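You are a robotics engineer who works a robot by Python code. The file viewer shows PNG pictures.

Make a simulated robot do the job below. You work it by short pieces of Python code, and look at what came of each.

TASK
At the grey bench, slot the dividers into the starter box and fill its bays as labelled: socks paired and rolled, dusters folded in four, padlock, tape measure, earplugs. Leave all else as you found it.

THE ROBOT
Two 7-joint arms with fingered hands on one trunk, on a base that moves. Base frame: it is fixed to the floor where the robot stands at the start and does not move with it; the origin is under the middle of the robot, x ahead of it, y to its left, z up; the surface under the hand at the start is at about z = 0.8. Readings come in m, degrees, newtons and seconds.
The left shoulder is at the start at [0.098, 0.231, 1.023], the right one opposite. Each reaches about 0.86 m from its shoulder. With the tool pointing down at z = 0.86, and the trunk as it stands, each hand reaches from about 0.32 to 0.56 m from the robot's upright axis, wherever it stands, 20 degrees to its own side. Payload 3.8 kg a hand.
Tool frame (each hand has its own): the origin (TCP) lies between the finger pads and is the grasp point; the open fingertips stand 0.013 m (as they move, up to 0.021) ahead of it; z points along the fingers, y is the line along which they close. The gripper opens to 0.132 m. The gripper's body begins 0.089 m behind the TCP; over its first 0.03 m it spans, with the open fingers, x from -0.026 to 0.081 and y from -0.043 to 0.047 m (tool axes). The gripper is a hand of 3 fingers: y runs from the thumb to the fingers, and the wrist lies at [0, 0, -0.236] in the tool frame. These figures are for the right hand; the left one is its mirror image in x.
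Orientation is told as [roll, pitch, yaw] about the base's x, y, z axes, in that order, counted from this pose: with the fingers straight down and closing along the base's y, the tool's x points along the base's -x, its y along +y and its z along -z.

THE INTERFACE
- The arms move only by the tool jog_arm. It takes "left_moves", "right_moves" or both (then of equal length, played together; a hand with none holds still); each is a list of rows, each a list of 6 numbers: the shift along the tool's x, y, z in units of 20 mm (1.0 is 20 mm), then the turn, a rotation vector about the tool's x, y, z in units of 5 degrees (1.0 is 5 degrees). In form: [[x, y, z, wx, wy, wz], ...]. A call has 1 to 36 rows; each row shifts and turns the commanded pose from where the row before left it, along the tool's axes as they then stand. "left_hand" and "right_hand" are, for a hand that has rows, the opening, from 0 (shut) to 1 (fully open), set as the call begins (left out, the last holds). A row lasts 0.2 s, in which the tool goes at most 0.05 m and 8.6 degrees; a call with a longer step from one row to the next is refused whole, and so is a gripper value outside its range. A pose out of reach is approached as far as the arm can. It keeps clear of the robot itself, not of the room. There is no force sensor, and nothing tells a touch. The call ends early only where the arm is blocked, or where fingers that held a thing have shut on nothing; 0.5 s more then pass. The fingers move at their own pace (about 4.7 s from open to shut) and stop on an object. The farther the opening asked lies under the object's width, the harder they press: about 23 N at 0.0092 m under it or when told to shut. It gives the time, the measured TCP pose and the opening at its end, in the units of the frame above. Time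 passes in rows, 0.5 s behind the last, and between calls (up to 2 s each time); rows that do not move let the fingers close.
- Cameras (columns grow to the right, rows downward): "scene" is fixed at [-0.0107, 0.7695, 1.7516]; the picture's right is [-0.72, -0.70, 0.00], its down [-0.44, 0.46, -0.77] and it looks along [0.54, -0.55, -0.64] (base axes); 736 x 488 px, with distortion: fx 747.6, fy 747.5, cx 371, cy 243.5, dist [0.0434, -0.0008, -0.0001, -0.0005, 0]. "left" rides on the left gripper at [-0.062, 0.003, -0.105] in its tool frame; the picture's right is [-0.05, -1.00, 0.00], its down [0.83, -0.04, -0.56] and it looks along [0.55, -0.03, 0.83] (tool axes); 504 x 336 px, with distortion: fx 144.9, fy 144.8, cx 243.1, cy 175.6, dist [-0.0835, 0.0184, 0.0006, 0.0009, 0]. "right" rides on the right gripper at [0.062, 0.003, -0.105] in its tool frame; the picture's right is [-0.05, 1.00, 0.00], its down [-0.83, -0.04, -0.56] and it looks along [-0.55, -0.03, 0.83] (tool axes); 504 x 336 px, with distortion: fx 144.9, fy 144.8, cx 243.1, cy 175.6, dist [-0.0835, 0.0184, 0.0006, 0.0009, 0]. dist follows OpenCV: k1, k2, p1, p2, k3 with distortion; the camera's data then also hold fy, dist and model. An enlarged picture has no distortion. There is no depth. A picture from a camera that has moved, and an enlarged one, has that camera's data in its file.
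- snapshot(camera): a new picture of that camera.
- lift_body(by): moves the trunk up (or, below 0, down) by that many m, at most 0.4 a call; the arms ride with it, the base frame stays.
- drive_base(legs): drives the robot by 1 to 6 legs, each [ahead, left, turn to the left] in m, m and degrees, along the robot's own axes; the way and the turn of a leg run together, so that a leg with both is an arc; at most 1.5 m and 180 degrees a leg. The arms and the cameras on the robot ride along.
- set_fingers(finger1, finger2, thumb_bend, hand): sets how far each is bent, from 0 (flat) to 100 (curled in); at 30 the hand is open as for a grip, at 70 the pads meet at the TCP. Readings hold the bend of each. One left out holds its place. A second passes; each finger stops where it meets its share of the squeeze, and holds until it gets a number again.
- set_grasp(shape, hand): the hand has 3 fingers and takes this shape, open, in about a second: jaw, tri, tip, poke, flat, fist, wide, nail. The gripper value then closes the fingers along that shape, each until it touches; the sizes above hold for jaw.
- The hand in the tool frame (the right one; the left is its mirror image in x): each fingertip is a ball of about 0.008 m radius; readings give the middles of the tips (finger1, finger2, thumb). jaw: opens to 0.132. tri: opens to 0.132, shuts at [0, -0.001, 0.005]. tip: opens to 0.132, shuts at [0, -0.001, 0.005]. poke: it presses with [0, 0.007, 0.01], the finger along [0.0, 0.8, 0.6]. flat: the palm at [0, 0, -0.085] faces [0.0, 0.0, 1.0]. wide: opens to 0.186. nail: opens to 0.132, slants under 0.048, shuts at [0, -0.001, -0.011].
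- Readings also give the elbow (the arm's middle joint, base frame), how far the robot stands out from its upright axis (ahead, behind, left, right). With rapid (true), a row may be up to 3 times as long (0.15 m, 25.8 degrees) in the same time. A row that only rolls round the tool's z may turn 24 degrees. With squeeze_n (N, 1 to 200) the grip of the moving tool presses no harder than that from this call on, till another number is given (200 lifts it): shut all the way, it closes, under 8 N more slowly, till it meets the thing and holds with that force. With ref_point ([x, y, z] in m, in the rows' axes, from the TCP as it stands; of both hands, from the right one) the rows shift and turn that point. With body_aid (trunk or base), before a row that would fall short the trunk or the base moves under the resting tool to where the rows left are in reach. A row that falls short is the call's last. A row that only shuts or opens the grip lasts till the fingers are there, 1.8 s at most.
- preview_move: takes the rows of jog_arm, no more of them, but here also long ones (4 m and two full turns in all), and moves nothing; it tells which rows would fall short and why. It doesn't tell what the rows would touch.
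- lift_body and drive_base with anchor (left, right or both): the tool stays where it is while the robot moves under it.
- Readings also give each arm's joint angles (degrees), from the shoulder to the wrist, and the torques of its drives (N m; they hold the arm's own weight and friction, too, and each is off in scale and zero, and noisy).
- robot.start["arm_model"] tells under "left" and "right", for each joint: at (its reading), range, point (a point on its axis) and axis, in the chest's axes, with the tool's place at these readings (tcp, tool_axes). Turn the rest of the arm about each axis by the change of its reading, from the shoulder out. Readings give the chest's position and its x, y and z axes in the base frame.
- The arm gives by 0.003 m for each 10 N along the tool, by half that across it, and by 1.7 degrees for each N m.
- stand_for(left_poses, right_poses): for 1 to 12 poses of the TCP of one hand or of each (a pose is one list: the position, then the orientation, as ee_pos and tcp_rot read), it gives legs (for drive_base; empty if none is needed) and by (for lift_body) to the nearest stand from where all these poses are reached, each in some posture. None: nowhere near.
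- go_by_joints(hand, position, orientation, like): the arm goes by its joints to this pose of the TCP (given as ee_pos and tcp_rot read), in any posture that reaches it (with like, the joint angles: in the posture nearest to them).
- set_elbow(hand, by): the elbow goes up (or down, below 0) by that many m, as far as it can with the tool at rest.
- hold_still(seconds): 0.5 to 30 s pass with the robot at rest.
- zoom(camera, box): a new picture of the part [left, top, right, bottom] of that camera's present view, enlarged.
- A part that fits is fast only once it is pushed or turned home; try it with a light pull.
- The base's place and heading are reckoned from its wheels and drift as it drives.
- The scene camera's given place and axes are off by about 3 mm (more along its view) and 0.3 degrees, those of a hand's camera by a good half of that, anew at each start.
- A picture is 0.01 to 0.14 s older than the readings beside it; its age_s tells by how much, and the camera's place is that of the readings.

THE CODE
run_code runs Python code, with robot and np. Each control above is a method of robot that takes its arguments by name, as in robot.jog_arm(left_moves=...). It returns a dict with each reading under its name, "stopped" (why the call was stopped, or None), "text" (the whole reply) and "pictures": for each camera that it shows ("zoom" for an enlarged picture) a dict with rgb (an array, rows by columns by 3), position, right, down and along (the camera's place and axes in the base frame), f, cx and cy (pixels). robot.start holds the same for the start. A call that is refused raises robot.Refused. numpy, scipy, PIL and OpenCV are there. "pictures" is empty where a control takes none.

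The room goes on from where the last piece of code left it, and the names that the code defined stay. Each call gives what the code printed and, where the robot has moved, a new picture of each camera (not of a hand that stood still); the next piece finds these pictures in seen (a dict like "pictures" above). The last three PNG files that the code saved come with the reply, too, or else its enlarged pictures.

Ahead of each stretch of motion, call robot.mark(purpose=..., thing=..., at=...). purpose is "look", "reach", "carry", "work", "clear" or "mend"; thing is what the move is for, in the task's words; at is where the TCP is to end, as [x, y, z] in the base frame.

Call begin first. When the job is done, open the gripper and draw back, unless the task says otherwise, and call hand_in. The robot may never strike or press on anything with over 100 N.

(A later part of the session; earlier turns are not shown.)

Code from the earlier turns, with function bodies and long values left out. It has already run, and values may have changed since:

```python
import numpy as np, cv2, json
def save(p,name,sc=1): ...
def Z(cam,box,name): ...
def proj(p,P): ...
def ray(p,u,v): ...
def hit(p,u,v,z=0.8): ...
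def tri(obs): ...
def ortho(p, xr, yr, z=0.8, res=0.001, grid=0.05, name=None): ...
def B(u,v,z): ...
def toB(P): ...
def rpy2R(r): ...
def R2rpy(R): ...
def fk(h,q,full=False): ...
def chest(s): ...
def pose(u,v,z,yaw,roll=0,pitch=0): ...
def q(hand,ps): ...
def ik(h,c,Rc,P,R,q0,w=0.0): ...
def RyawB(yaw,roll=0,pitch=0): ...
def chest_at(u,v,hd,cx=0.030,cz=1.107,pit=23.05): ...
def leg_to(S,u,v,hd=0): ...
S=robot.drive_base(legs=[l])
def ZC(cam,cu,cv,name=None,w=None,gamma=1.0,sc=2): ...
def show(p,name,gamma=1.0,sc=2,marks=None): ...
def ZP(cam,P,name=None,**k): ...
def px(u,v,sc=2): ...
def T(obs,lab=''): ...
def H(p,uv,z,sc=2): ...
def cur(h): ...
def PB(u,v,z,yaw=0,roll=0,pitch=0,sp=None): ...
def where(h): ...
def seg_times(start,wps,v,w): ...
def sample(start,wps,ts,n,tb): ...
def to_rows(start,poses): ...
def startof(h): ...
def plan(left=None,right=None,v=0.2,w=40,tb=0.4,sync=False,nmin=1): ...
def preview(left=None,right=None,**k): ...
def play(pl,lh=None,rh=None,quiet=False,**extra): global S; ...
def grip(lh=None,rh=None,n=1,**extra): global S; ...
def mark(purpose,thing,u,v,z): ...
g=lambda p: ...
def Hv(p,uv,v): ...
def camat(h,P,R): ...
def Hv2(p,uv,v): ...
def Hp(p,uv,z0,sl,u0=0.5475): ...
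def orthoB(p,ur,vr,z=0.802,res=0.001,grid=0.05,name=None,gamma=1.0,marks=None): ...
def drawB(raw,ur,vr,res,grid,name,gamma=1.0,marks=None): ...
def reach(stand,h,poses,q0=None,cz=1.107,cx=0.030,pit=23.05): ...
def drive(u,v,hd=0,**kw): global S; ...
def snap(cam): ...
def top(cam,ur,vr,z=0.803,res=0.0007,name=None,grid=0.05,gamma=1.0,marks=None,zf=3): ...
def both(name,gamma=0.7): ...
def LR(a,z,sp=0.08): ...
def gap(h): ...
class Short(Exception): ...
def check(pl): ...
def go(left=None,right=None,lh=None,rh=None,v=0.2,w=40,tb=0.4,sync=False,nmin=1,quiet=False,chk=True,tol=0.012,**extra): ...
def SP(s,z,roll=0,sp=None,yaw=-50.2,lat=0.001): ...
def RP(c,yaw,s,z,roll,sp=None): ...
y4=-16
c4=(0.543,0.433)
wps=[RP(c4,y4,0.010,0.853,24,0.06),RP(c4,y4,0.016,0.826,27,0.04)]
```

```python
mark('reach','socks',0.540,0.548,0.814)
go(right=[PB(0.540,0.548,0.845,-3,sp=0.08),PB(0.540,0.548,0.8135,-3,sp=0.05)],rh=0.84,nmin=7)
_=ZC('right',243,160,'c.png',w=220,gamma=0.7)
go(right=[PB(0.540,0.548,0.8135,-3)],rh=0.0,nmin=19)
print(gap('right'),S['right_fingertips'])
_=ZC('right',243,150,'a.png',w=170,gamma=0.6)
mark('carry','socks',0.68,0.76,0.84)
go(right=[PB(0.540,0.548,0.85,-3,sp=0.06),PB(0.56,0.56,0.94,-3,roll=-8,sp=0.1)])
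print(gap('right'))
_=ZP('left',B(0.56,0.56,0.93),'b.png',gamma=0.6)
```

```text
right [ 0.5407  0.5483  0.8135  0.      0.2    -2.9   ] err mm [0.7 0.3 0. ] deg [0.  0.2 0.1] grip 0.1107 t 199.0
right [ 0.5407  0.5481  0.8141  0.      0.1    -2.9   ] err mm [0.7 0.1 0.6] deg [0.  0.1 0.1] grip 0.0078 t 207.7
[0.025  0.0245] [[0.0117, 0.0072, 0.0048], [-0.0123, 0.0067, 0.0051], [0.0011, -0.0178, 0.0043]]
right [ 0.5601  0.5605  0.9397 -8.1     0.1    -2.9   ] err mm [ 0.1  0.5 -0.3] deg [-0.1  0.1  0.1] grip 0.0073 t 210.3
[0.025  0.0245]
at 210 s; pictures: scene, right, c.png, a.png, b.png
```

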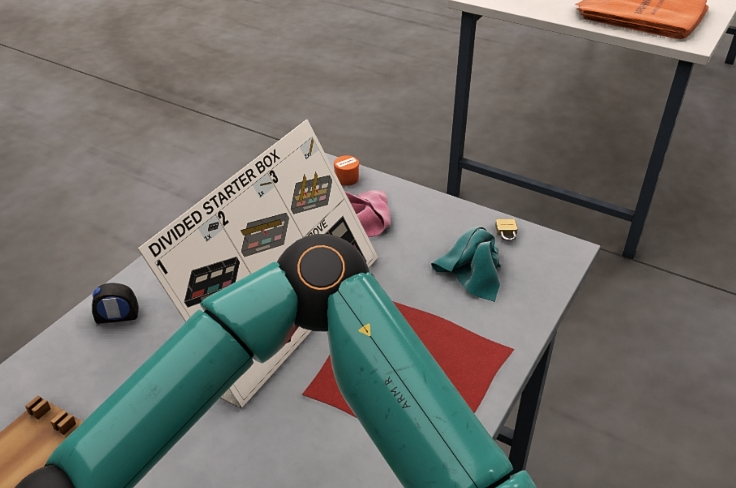

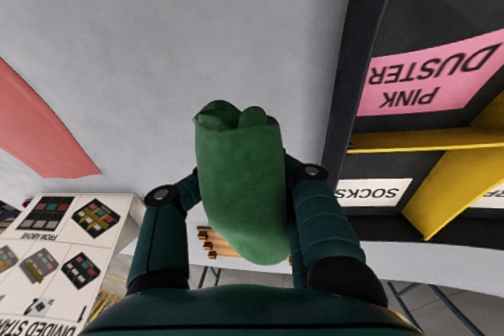

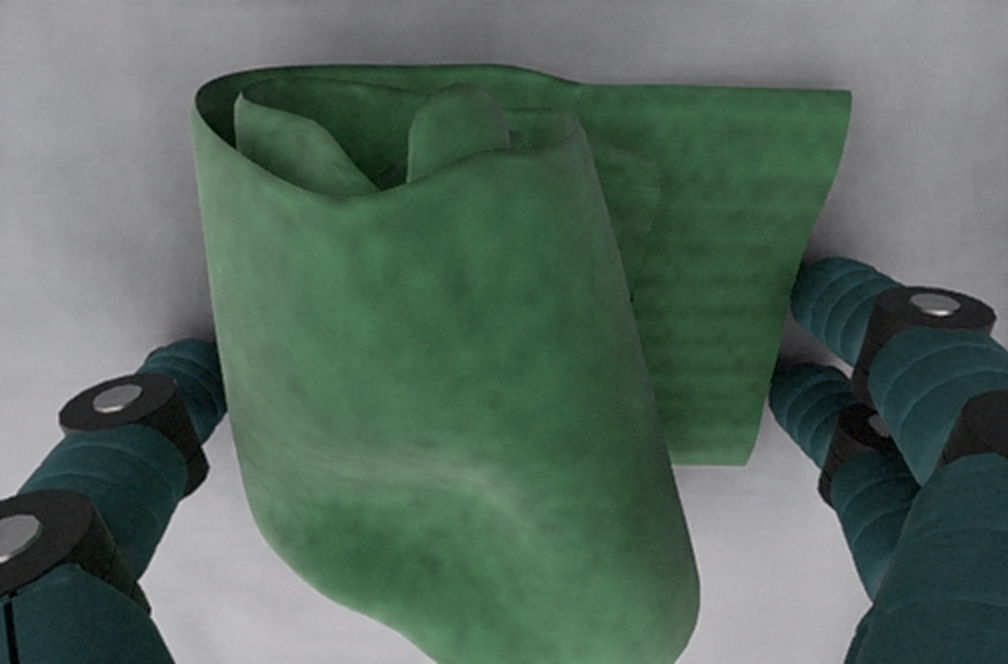

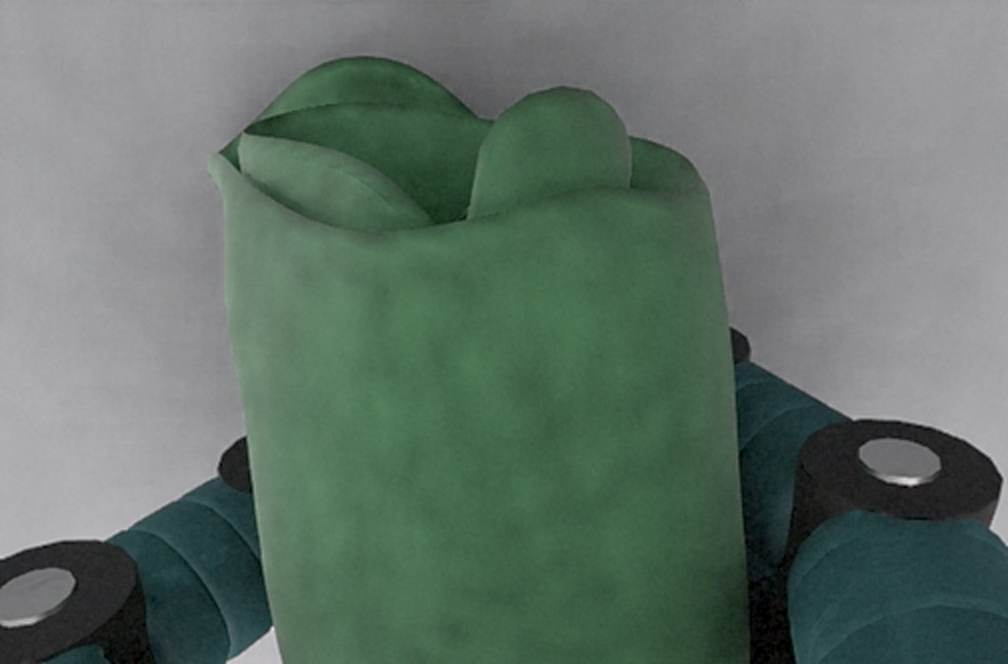

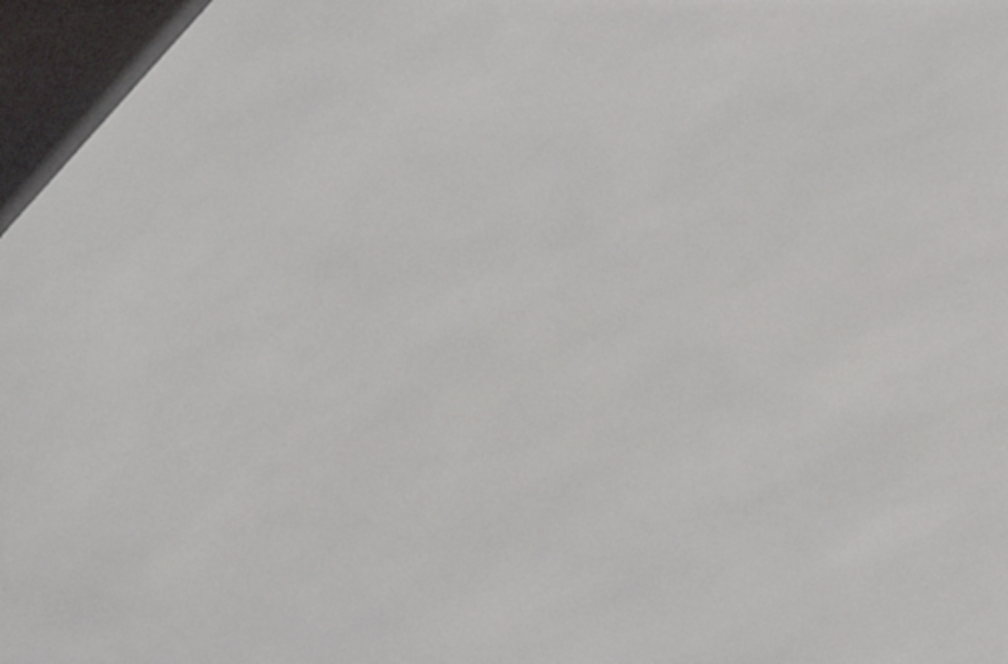

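```python
go(right=[PB(0.60,0.66,0.945,0,roll=-8),PB(0.668,0.768,0.93,0,roll=-8)])
_=top('left',(0.40,0.82),(0.62,1.28),z=0.8645,res=0.0007,name='a.png',gamma=0.6)
_=top('right',(0.40,0.82),(0.55,1.05),z=0.8645,res=0.0007,name='b.png',gamma=0.6)
_=ZP('left',B(0.66,0.768,0.93),'c.png',gamma=0.6,w=130)
```

```text
right [ 0.6678  0.7682  0.9292 -8.      0.     -0.1   ] err mm [-0.2  0.2 -0.8] deg [-0.  -0.  -0.1] grip 0.0073 t 212.4
at 213 s; pictures: scene, right, a.png, b.png, c.png
```

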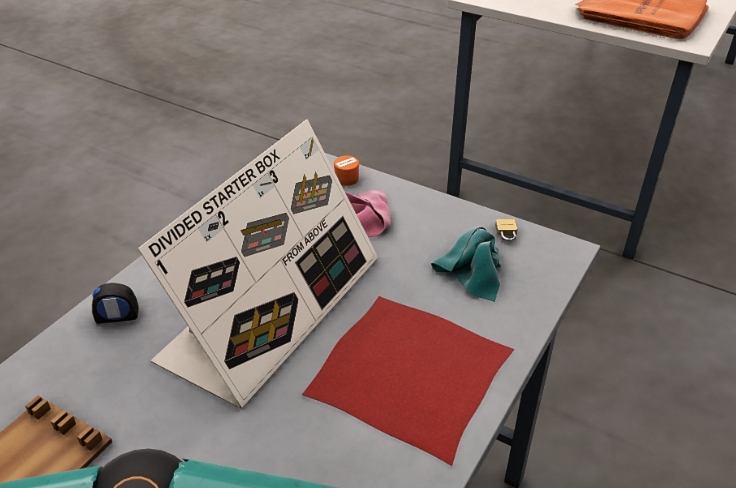

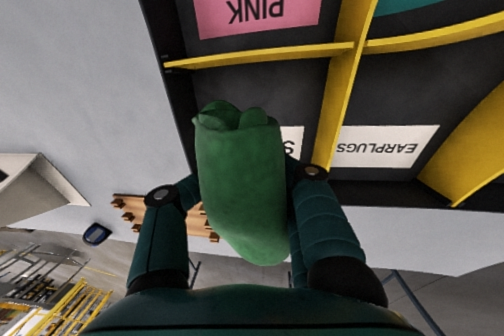

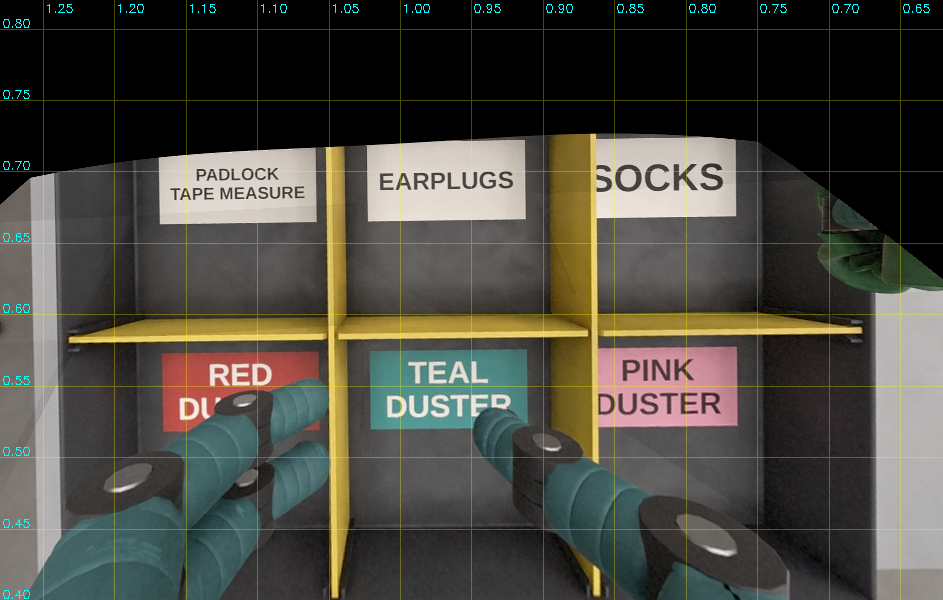

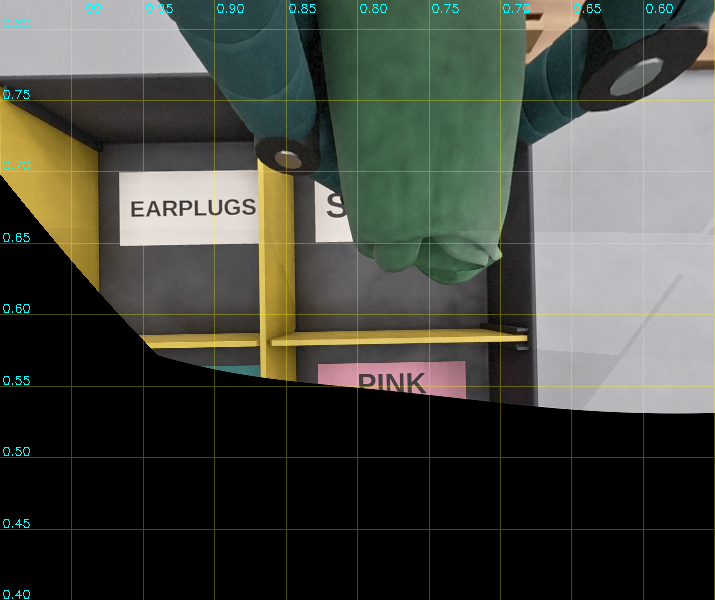

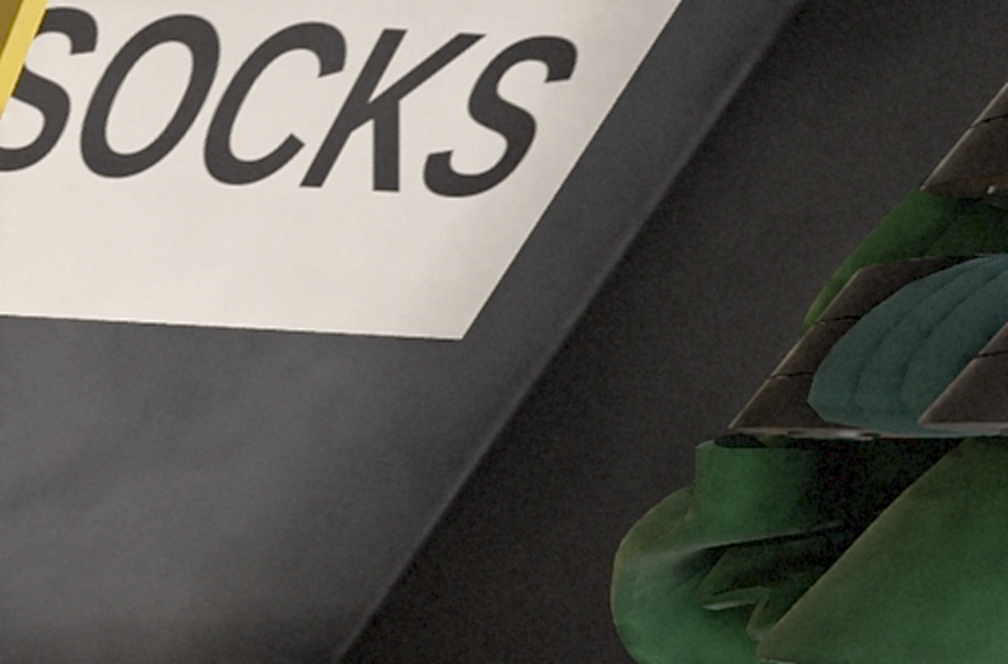

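```python
go(right=[PB(0.668,0.766,0.85,0,roll=-8,sp=0.1),PB(0.668,0.766,0.823,0,roll=-6,sp=0.04)])
mark('clear','socks',0.668,0.772,0.93)
go(right=[PB(0.668,0.771,0.823,0,roll=0,sp=0.01)],rh=0.6,nmin=14)
_=ZC('right',243,150,'a.png',w=220,gamma=0.6)
go(right=[PB(0.668,0.772,0.87,0,sp=0.06),PB(0.655,0.772,0.93,0,sp=0.1)])
_=ZC('right',243,135,'b.png',w=130,gamma=0.6)
_=top('right',(0.56,0.80),(0.65,0.90),z=0.825,res=0.0004,name='c.png',grid=0.02,gamma=0.7)
```

```text
right [ 0.6686  0.766   0.8238 -5.8    -0.2    -0.2   ] err mm [ 0.6 -0.   0.8] deg [ 0.2 -0.2 -0.2] grip 0.0073 t 215.0
right [ 0.6684  0.7709  0.8229 -0.1     0.     -0.2   ] err mm [ 0.4 -0.1 -0.1] deg [-0.1  0.  -0.2] grip 0.0794 t 218.1
right [ 0.6562  0.7715  0.9297 -0.2     0.     -0.2   ] err mm [ 1.2 -0.5 -0.3] deg [-0.2  0.  -0.2] grip 0.0794 t 220.3
at 220 s; pictures: scene, right, a.png, b.png, c.png
```

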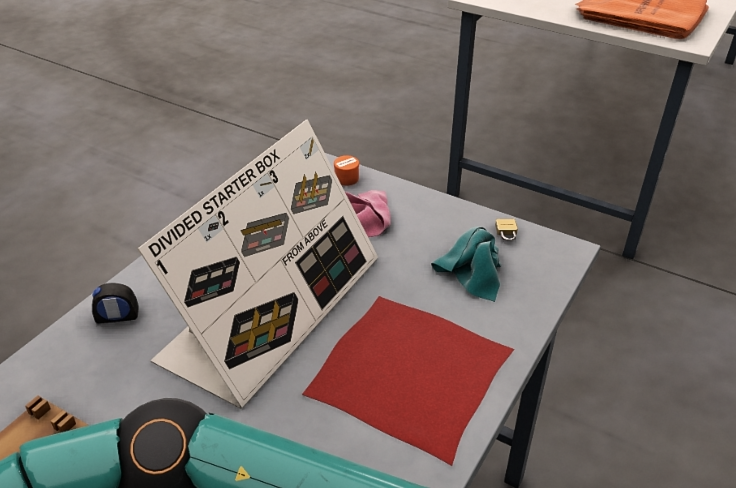

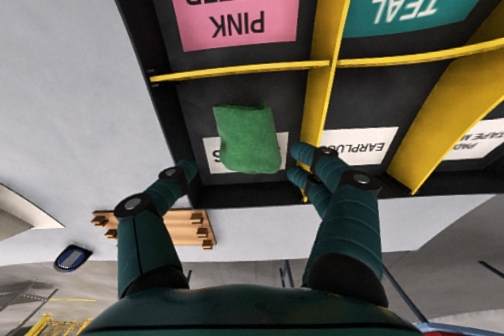

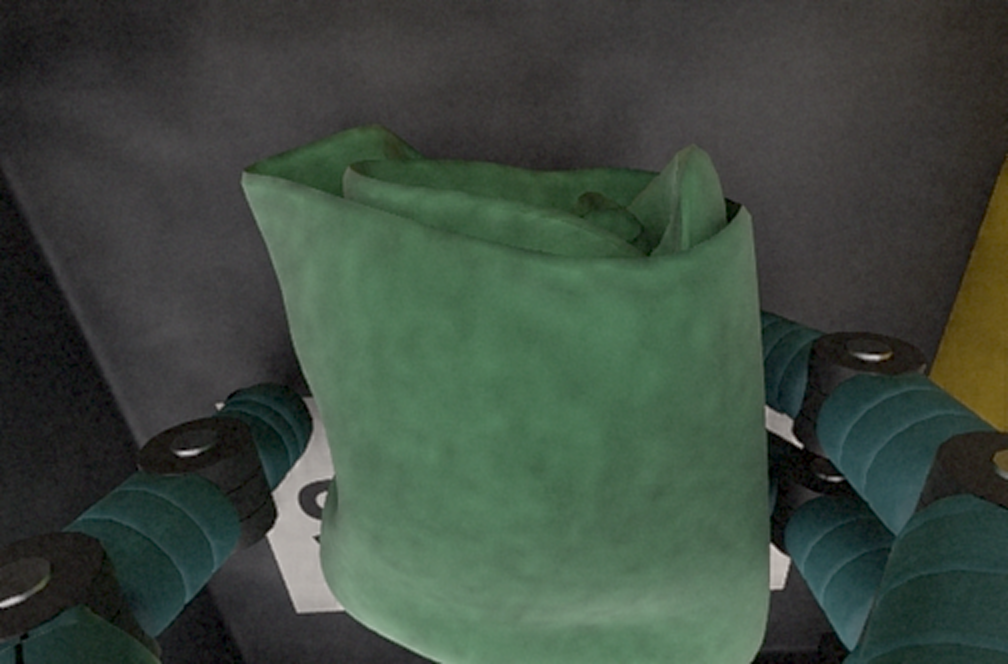

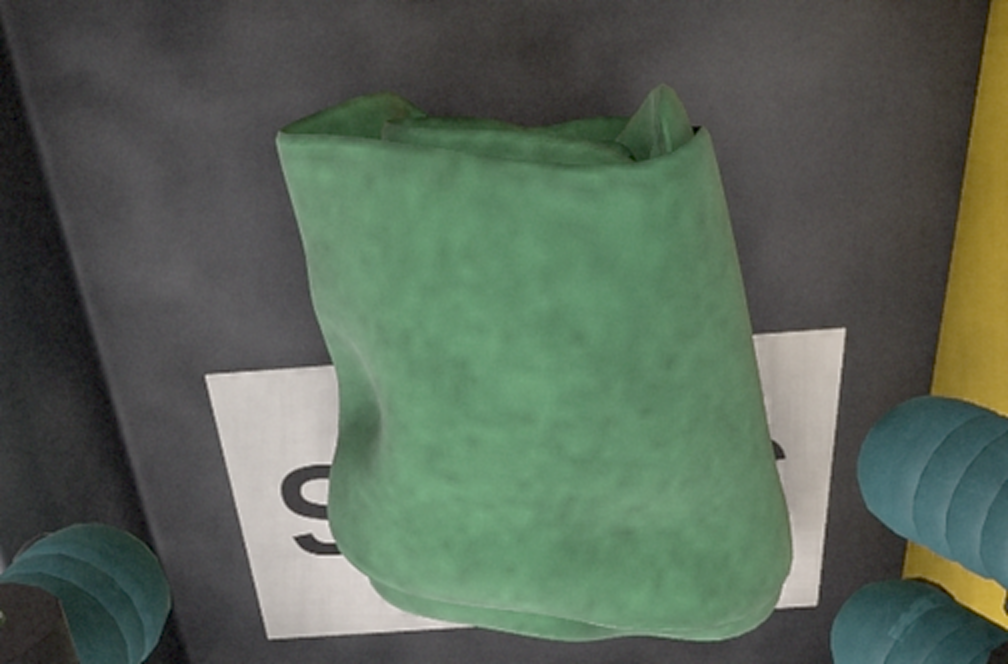

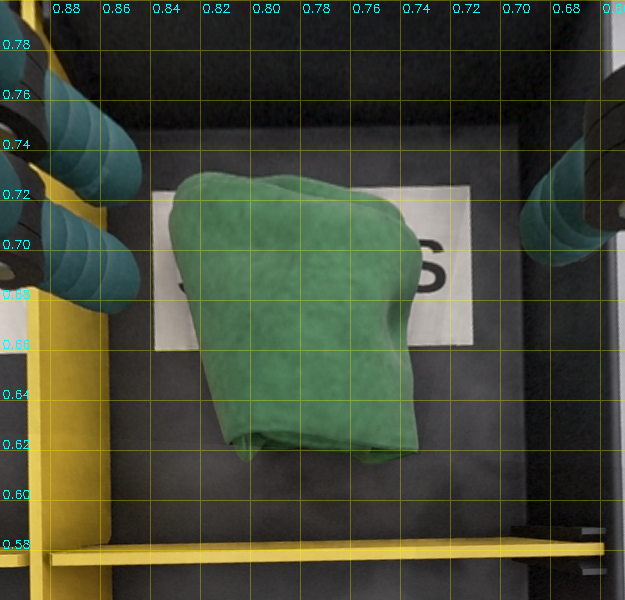

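```python
raw=top('scene',(0.34,0.74),(-0.50,0.25),z=0.802,res=0.0007,name='a.png')
def mask_of(raw,kind):
    hsv=cv2.cvtColor(raw,cv2.COLOR_RGB2HSV); h,s,v=[hsv[...,i].astype(int) for i in range(3)]
    if kind=='red': return ((h<8)|(h>174))&(s>90)&(v>35)
    if kind=='teal': return (h>78)&(h<100)&(s>70)&(v>20)
    if kind=='pink': return (h>150)&(h<177)&(s>45)&(v>50)
def outline(raw,kind,ur,vr,res):
    m=mask_of(raw,kind).astype(np.uint8); m=cv2.morphologyEx(m,cv2.MORPH_OPEN,np.ones((3,3),np.uint8))
    cs,_=cv2.findContours(m,cv2.RETR_EXTERNAL,cv2.CHAIN_APPROX_NONE); c=max(cs,key=cv2.contourArea)[:,0,:]
    return np.stack([ur[1]-c[:,1]*res,vr[1]-c[:,0]*res],1)
def corners(o): return np.array([o[np.argmax(o@np.array(d))] for d in[(1,1),(1,-1),(-1,-1),(-1,1)]])  # far-left, far-right, near-right, near-left
o=outline(raw,'red',(0.34,0.74),(-0.50,0.25),0.0007); C=corners(o); print(C,C.mean(0),np.linalg.norm(C-np.roll(C,1,0),axis=1))
for h,vv in(('left',0.135),('right',-0.075)):
  for o_r in reach((0.10,0.03,0),h,[PB(0.53,vv,0.95,90),PB(0.53,vv,0.814,90),PB(0.47,vv,0.96,90),PB(0.62,vv,0.82,90)]): print(h,o_r)
_=ZC('scene',470,262,'b.png',sc=1.4,gamma=0.7)
_=ZC('scene',365,205,'c.png',sc=1.4)
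```

```text
[[ 0.6539  0.1534]
 [ 0.6644 -0.1056]
 [ 0.4026 -0.1133]
 [ 0.3907  0.1464]] [0.5279 0.0202] [0.2633 0.2592 0.2619 0.26  ]
left (0, 0, [141, 60, -108, 115, -66, 69, 73])
left (0, 0, [127, 53, -114, 115, -83, 55, 81])
left (0, 0, [144, 64, -105, 127, -66, 68, 83])
left (0, 0, [123, 49, -111, 94, -74, 60, 63])
right (0, 0, [125, 62, -87, 115, 107, -81, -102])
right (0, 0, [112, 56, -95, 115, 90, -70, -97])
right (0, 0, [127, 65, -85, 127, 108, -81, -92])
right (0, 0, [112, 51, -94, 94, 96, -72, -114])
at 220 s; pictures: a.png, b.png, c.png
```

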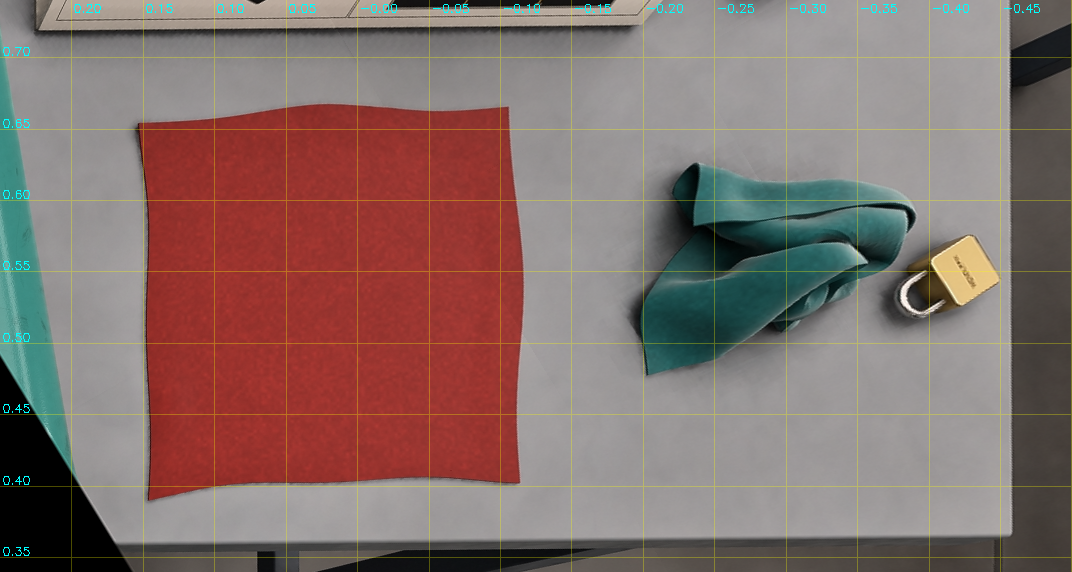

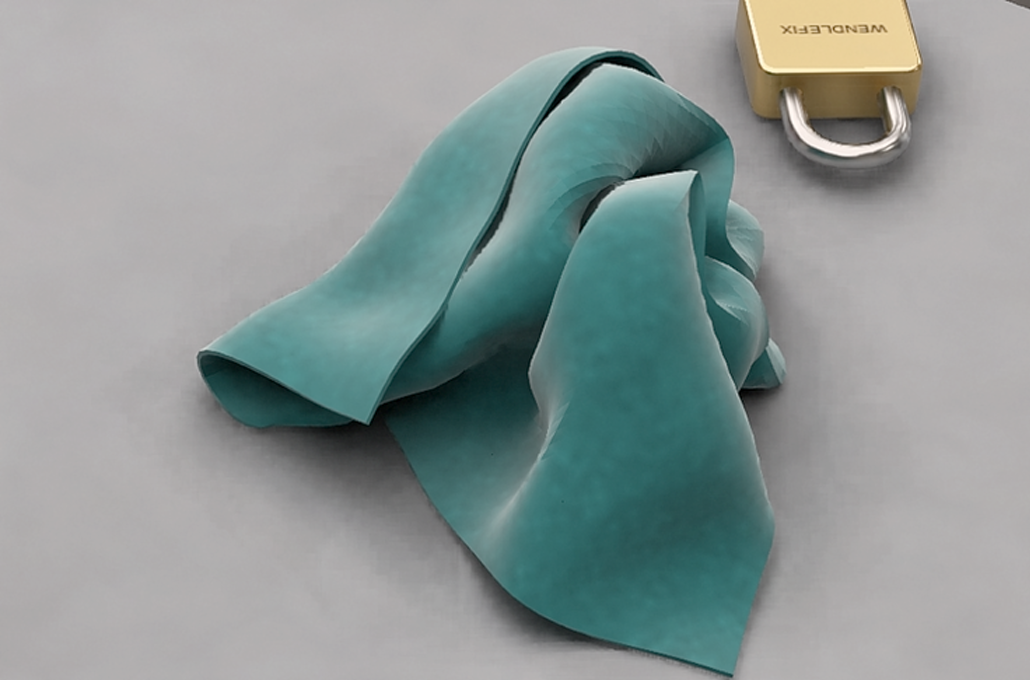

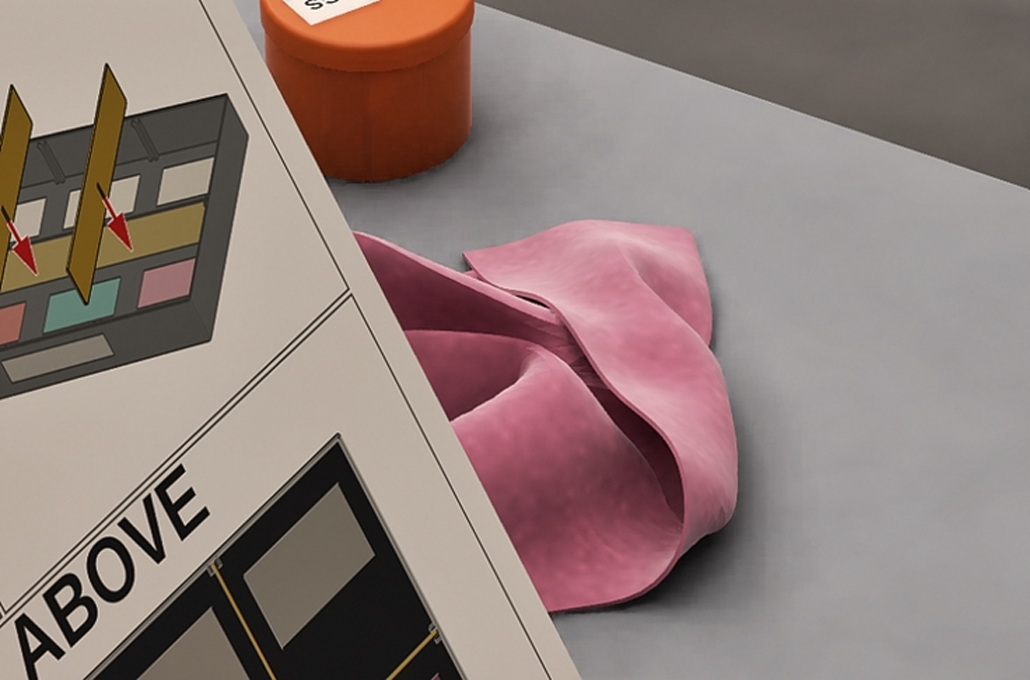

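```python
mark('reach','red duster',0.532,-0.083,0.813)
go(left=[PB(0.56,0.80,0.96,92)],right=[PB(0.56,0.535,0.96,92)],lh=0.35,rh=0.35)
drive(0.10,0.02)
print(where('left'),where('right'))
go(left=[PB(0.5236,0.116,0.88,92.4)],right=[PB(0.532,-0.083,0.88,92.4)],v=0.12)
ur,vr=(0.34,0.74),(-0.20,0.25)
rl=top('left',ur,vr,z=0.802,name='a.png',marks=[(0.5236,0.116)]); rr=top('right',ur,vr,z=0.802,name='b.png',marks=[(0.532,-0.083)])
```

```text
left [ 0.5598  0.7999  0.9605 -0.2     0.     92.3   ] err mm [-0.2 -0.1  0.5] deg [ 0.  -0.2  0.3] grip 0.0459 t 223.6
right [ 0.5603  0.5351  0.9592 -0.1    -0.4    92.    ] err mm [ 0.3  0.1 -0.8] deg [ 0.4 -0.1 -0. ] grip 0.047 t 223.6
base [0.0972 0.0214] -0.5 None t 229.8
[ 0.5295  0.1564  0.9603 -0.1     0.     91.6   ] [ 0.5274 -0.1086  0.9591 -0.1    -0.3    91.3   ]
left [ 0.5233  0.1153  0.8798  0.     -0.1    92.1   ] err mm [-0.3 -0.7 -0.2] deg [ 0.1  0.  -0.3] grip 0.0459 t 231.3
right [ 0.5316 -0.0836  0.8799  0.2    -0.3    92.3   ] err mm [-0.4 -0.6 -0.1] deg [ 0.3  0.2 -0.1] grip 0.047 t 231.3
at 231 s; pictures: scene, right, left, a.png, b.png
```

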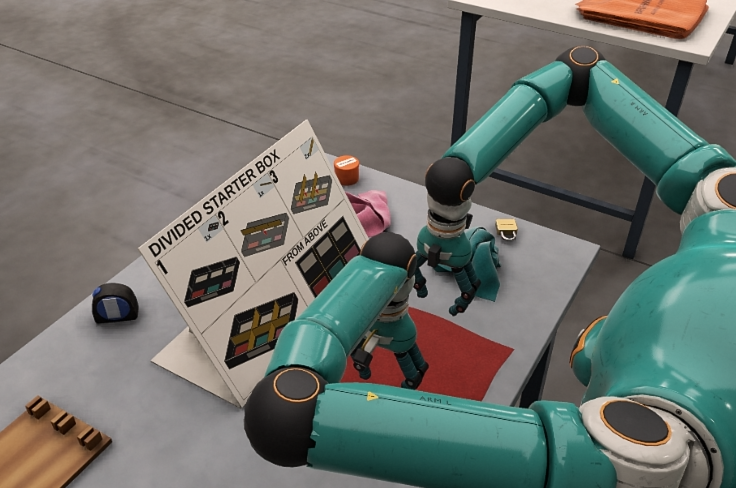

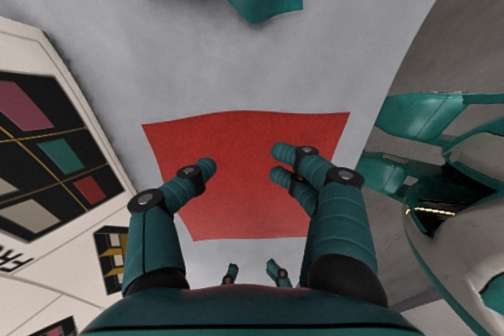

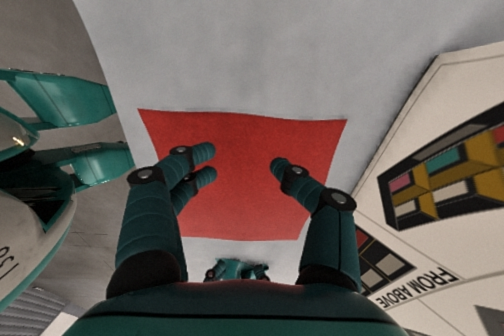

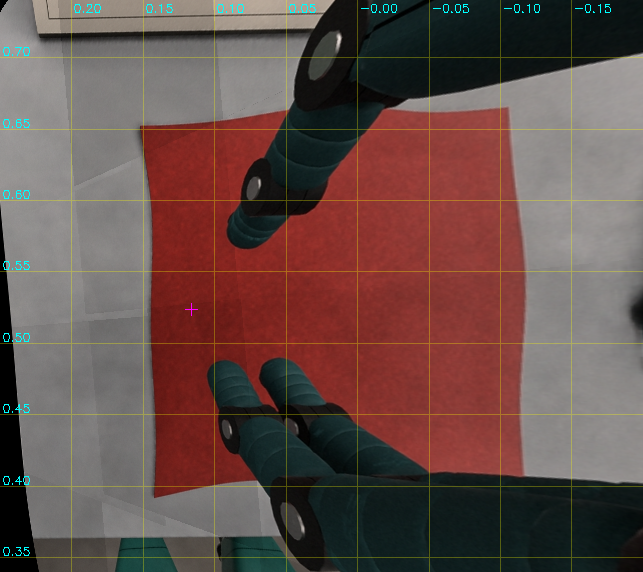

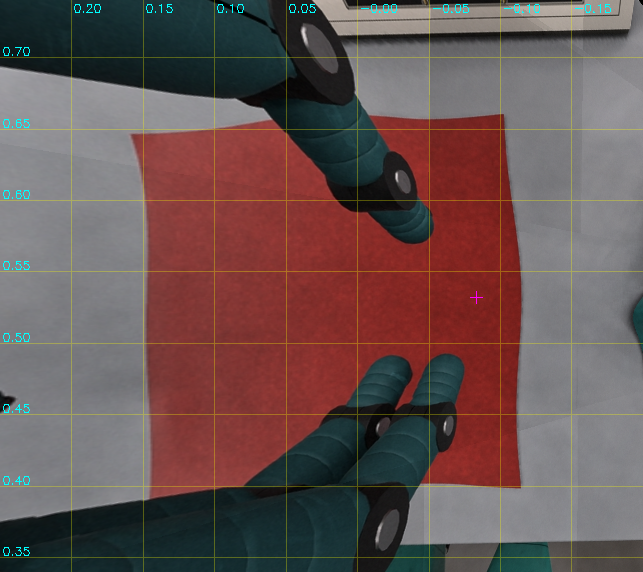

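```python
go(left=[PB(0.5245,0.116,0.83,92.4,sp=0.1),PB(0.5245,0.116,0.812,92.4,sp=0.04)],right=[PB(0.529,-0.083,0.83,92.4,sp=0.1),PB(0.529,-0.083,0.812,92.4,sp=0.04)],sync=True)
grip(lh=0,rh=0)
print(gap('left'),gap('right'))
both('a.png')
```

```text
left [ 0.524   0.1148  0.8142  0.1    -0.1    92.5   ] err mm [-0.5 -1.2  2.2] deg [0.1 0.1 0.1] grip 0.0459 t 233.1
right [ 0.5286 -0.0838  0.8146  0.1     0.     92.3   ] err mm [-0.4 -0.8  2.6] deg [-0.   0.1 -0.1] grip 0.0473 t 233.1
left [ 0.5236  0.1132  0.8164 -0.2     0.2    92.4   ] grip 0.0 [70.0, 70.0, 72.0] None
right [ 0.5288 -0.0823  0.8157 -0.2    -0.2    92.4   ] grip 0.0 [70.0, 70.0, 71.0] None
[0.0132 0.0126] [0.0137 0.0141]
at 236 s; pictures: scene, right, left, a.png
```

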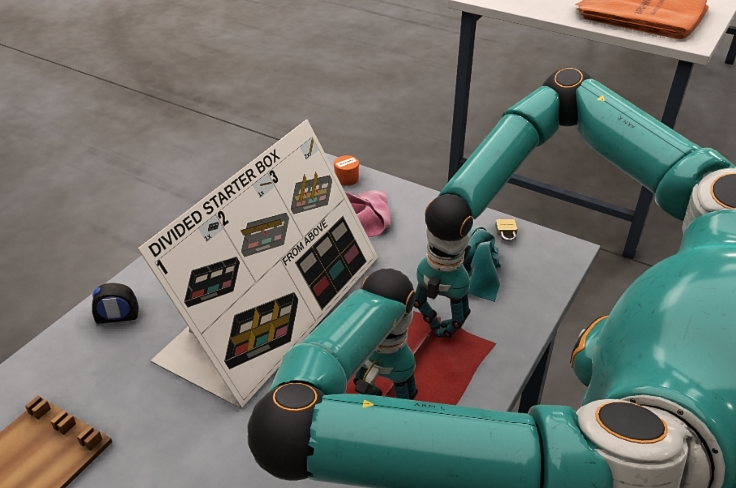

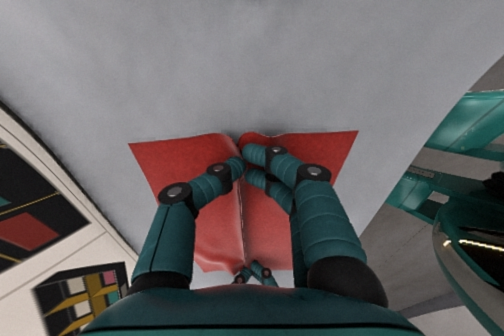

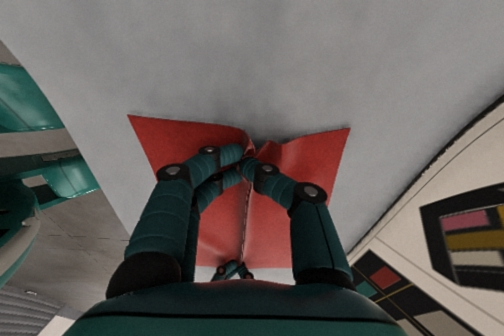

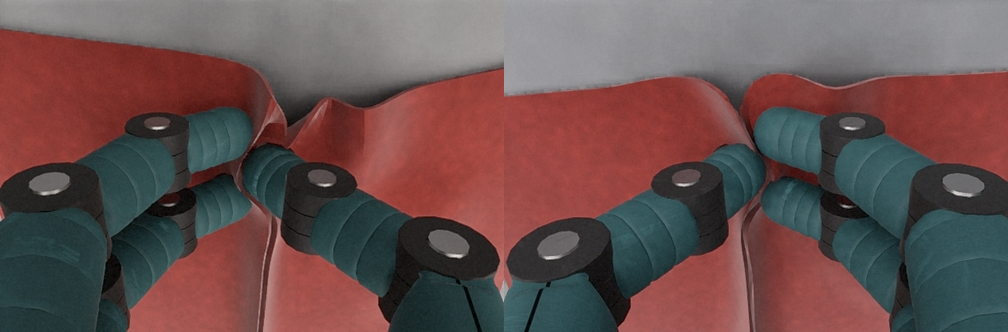

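```python
mark('work','red duster',0.60,-0.083,0.822)
def two(u,z,sp=None,vl=0.115,vr_=-0.083,du=0.0045,yaw=92.4,roll=0): return PB(u,vl,z,yaw,roll=roll,sp=sp),PB(u+du,vr_,z,yaw,roll=roll,sp=sp)
def go2(ws,**k): go(left=[w[0] for w in ws],right=[w[1] for w in ws],sync=True,**k)
go2([two(0.524,0.86,0.08),two(0.52,0.91,0.1),two(0.49,0.94,0.1)])
print(gap('left'),gap('right'))
both('a.png')
_=ZC('scene',440,335,'c.png',w=200,sc=1.3,gamma=0.7)
```

```text
left [ 0.4902  0.1125  0.9404 -0.1     0.2    92.5   ] err mm [ 0.2 -2.5  0.4] deg [-0.2 -0.1  0.1] grip 0.0 t 238.7
right [ 0.4944 -0.0829  0.9402 -0.3     0.     92.4   ] err mm [-0.1  0.1  0.2] deg [ 0.  -0.3 -0. ] grip 0.0 t 238.7
[0.0132 0.0126] [0.0122 0.0126]
at 239 s; pictures: scene, right, left, a.png, c.png
```

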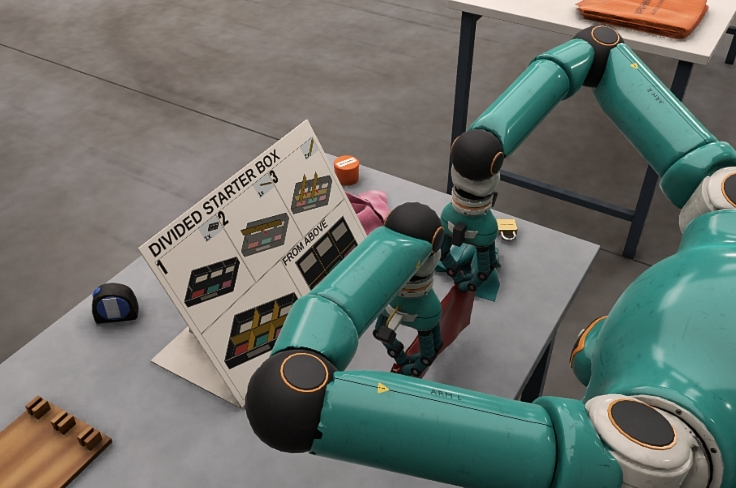

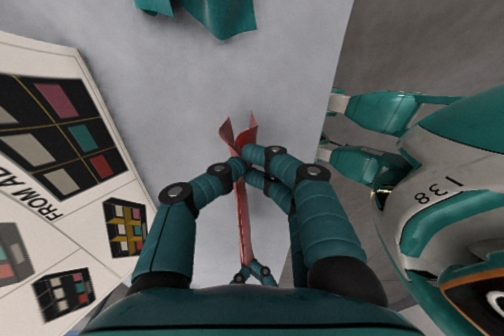

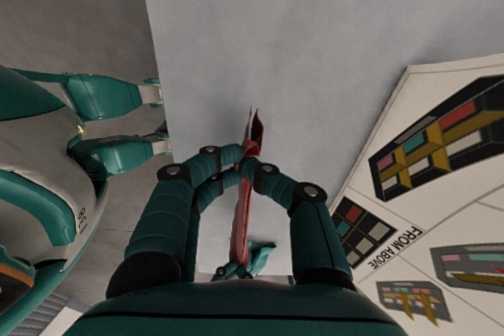

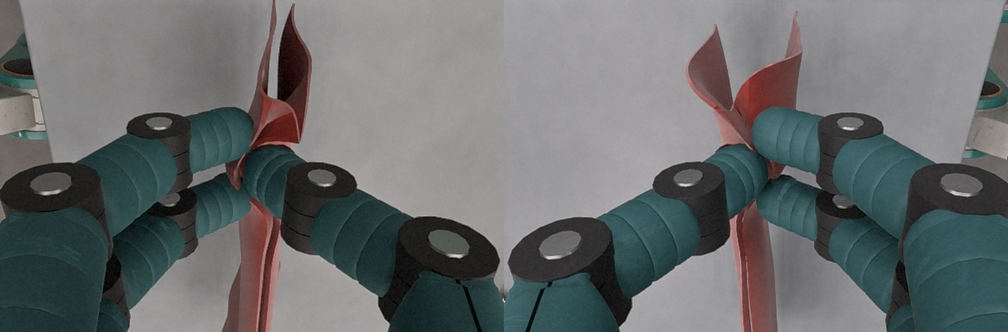

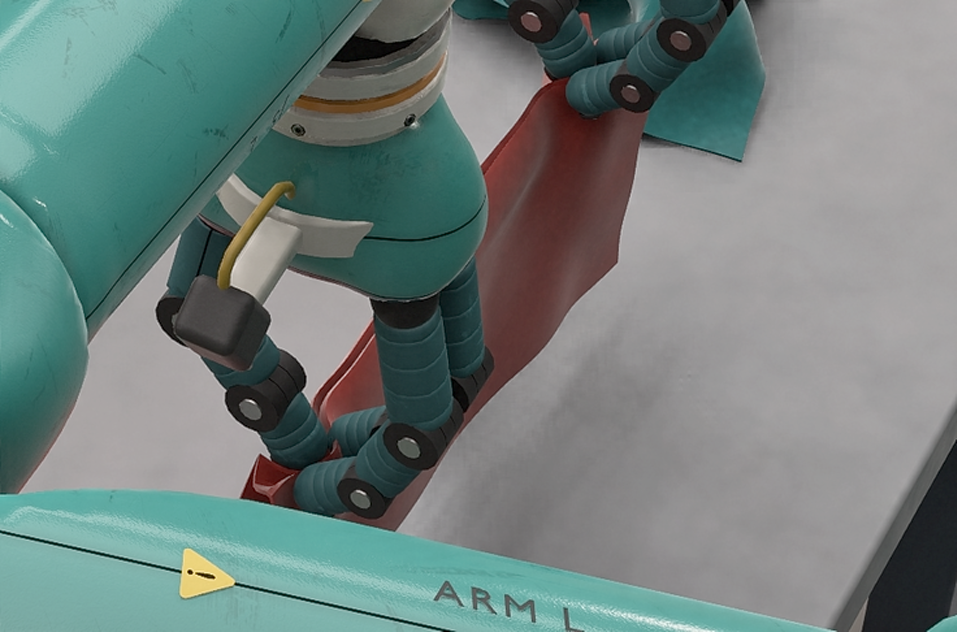

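```python
k2=dict(vl=0.1125)
go2([two(0.50,0.92,0.08,**k2),two(0.535,0.89,0.08,roll=8,**k2),two(0.575,0.853,0.08,roll=20,**k2),two(0.61,0.826,0.06,roll=32,**k2),two(0.618,0.821,0.04,roll=35,**k2)])
both('a.png')
go2([two(0.621,0.823,0.01,roll=35,**k2)],lh=0.15,rh=0.15,nmin=5)
go2([two(0.640,0.835,0.05,roll=33,**k2),two(0.64,0.875,0.1,roll=15,**k2),two(0.58,0.91,0.12,roll=0,vl=0.14,vr_=-0.10)],lh=0.35,rh=0.35)
rl=top('left',ur,vr,z=0.805,name='b.png'); rr=top('right',ur,vr,z=0.805,name='c.png')
```

```text
left [ 0.6168  0.1101  0.8209 34.9     0.2    92.5   ] err mm [-1.2 -2.4 -0.1] deg [-0.2 -0.1  0.1] grip 0.0 t 243.7
right [ 0.6222 -0.0834  0.8213 35.2    -0.3    92.5   ] err mm [-0.3 -0.4  0.3] deg [0.3 0.2 0.1] grip 0.0 t 243.7
left [ 0.6205  0.112   0.8233 34.8     0.1    92.5   ] err mm [-0.5 -0.5  0.3] deg [-0.1 -0.2  0.1] grip 0.0211 t 245.4
right [ 0.6249 -0.0839  0.8236 35.1     0.     92.5   ] err mm [-0.6 -0.9  0.6] deg [-0.   0.1  0.1] grip 0.0197 t 245.4
left [ 0.5799  0.1392  0.9101 -0.1     0.1    92.3   ] err mm [-0.1 -0.8  0.1] deg [-0.1 -0.1 -0.1] grip 0.0462 t 247.9
right [ 0.5844 -0.1008  0.9097  0.1    -0.2    92.3   ] err mm [-0.1 -0.8 -0.3] deg [ 0.2  0.1 -0.1] grip 0.0464 t 247.9
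at 248 s; pictures: scene, right, left, a.png, b.png, c.png
```

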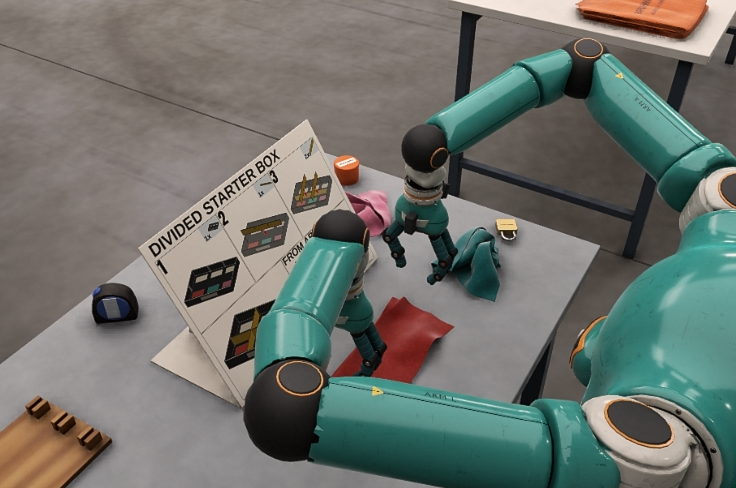

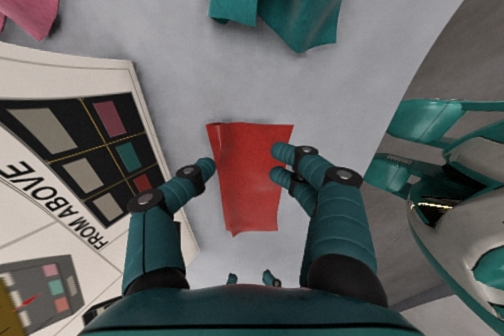

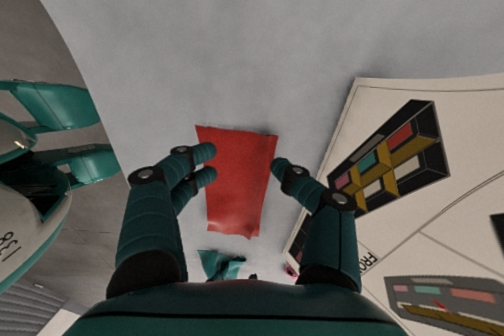

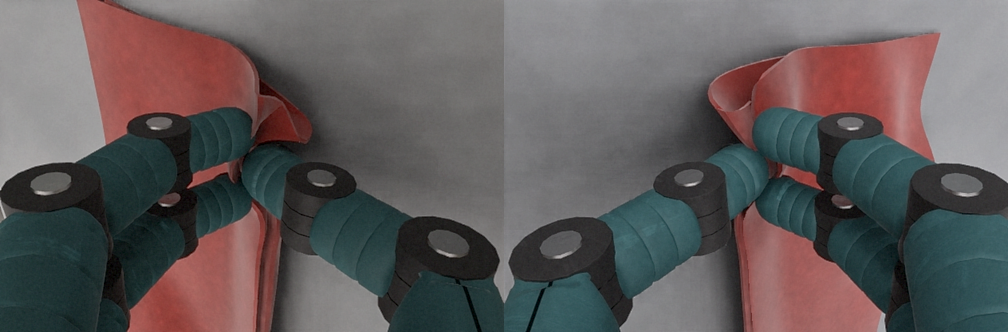

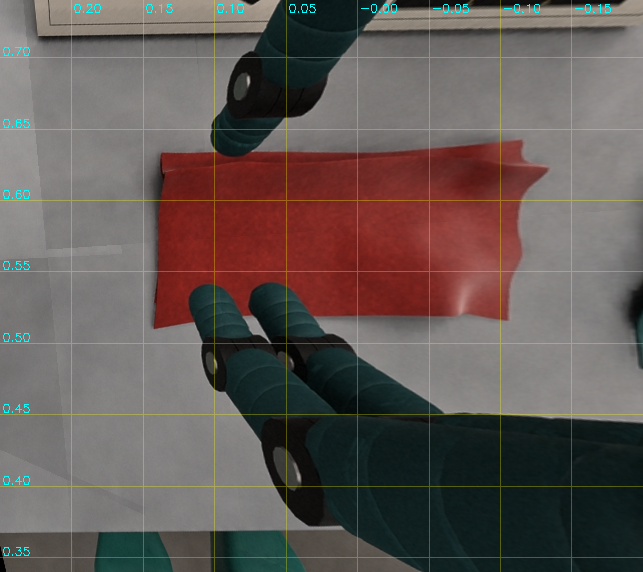

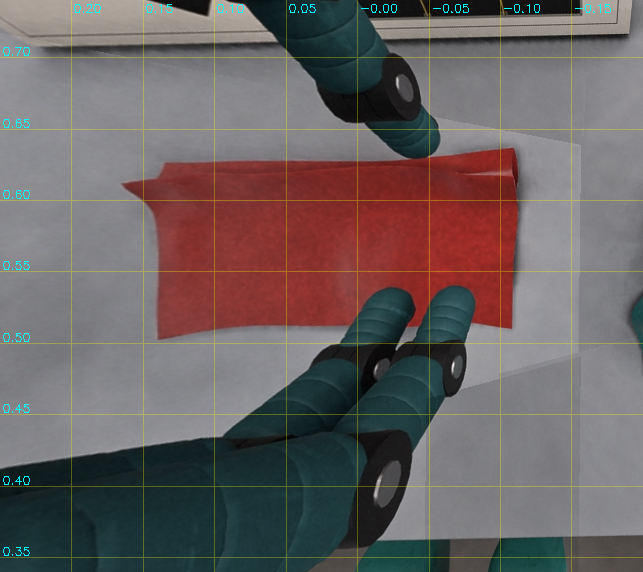

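```python
_=ZC('left',237,132,'a.png',w=110,gamma=0.7)
_=ZC('right',250,128,'b.png',w=110,gamma=0.7)
_=ZC('scene',410,325,'c.png',sc=1.4,gamma=0.7)
```

```text
at 248 s; pictures: a.png, b.png, c.png
```

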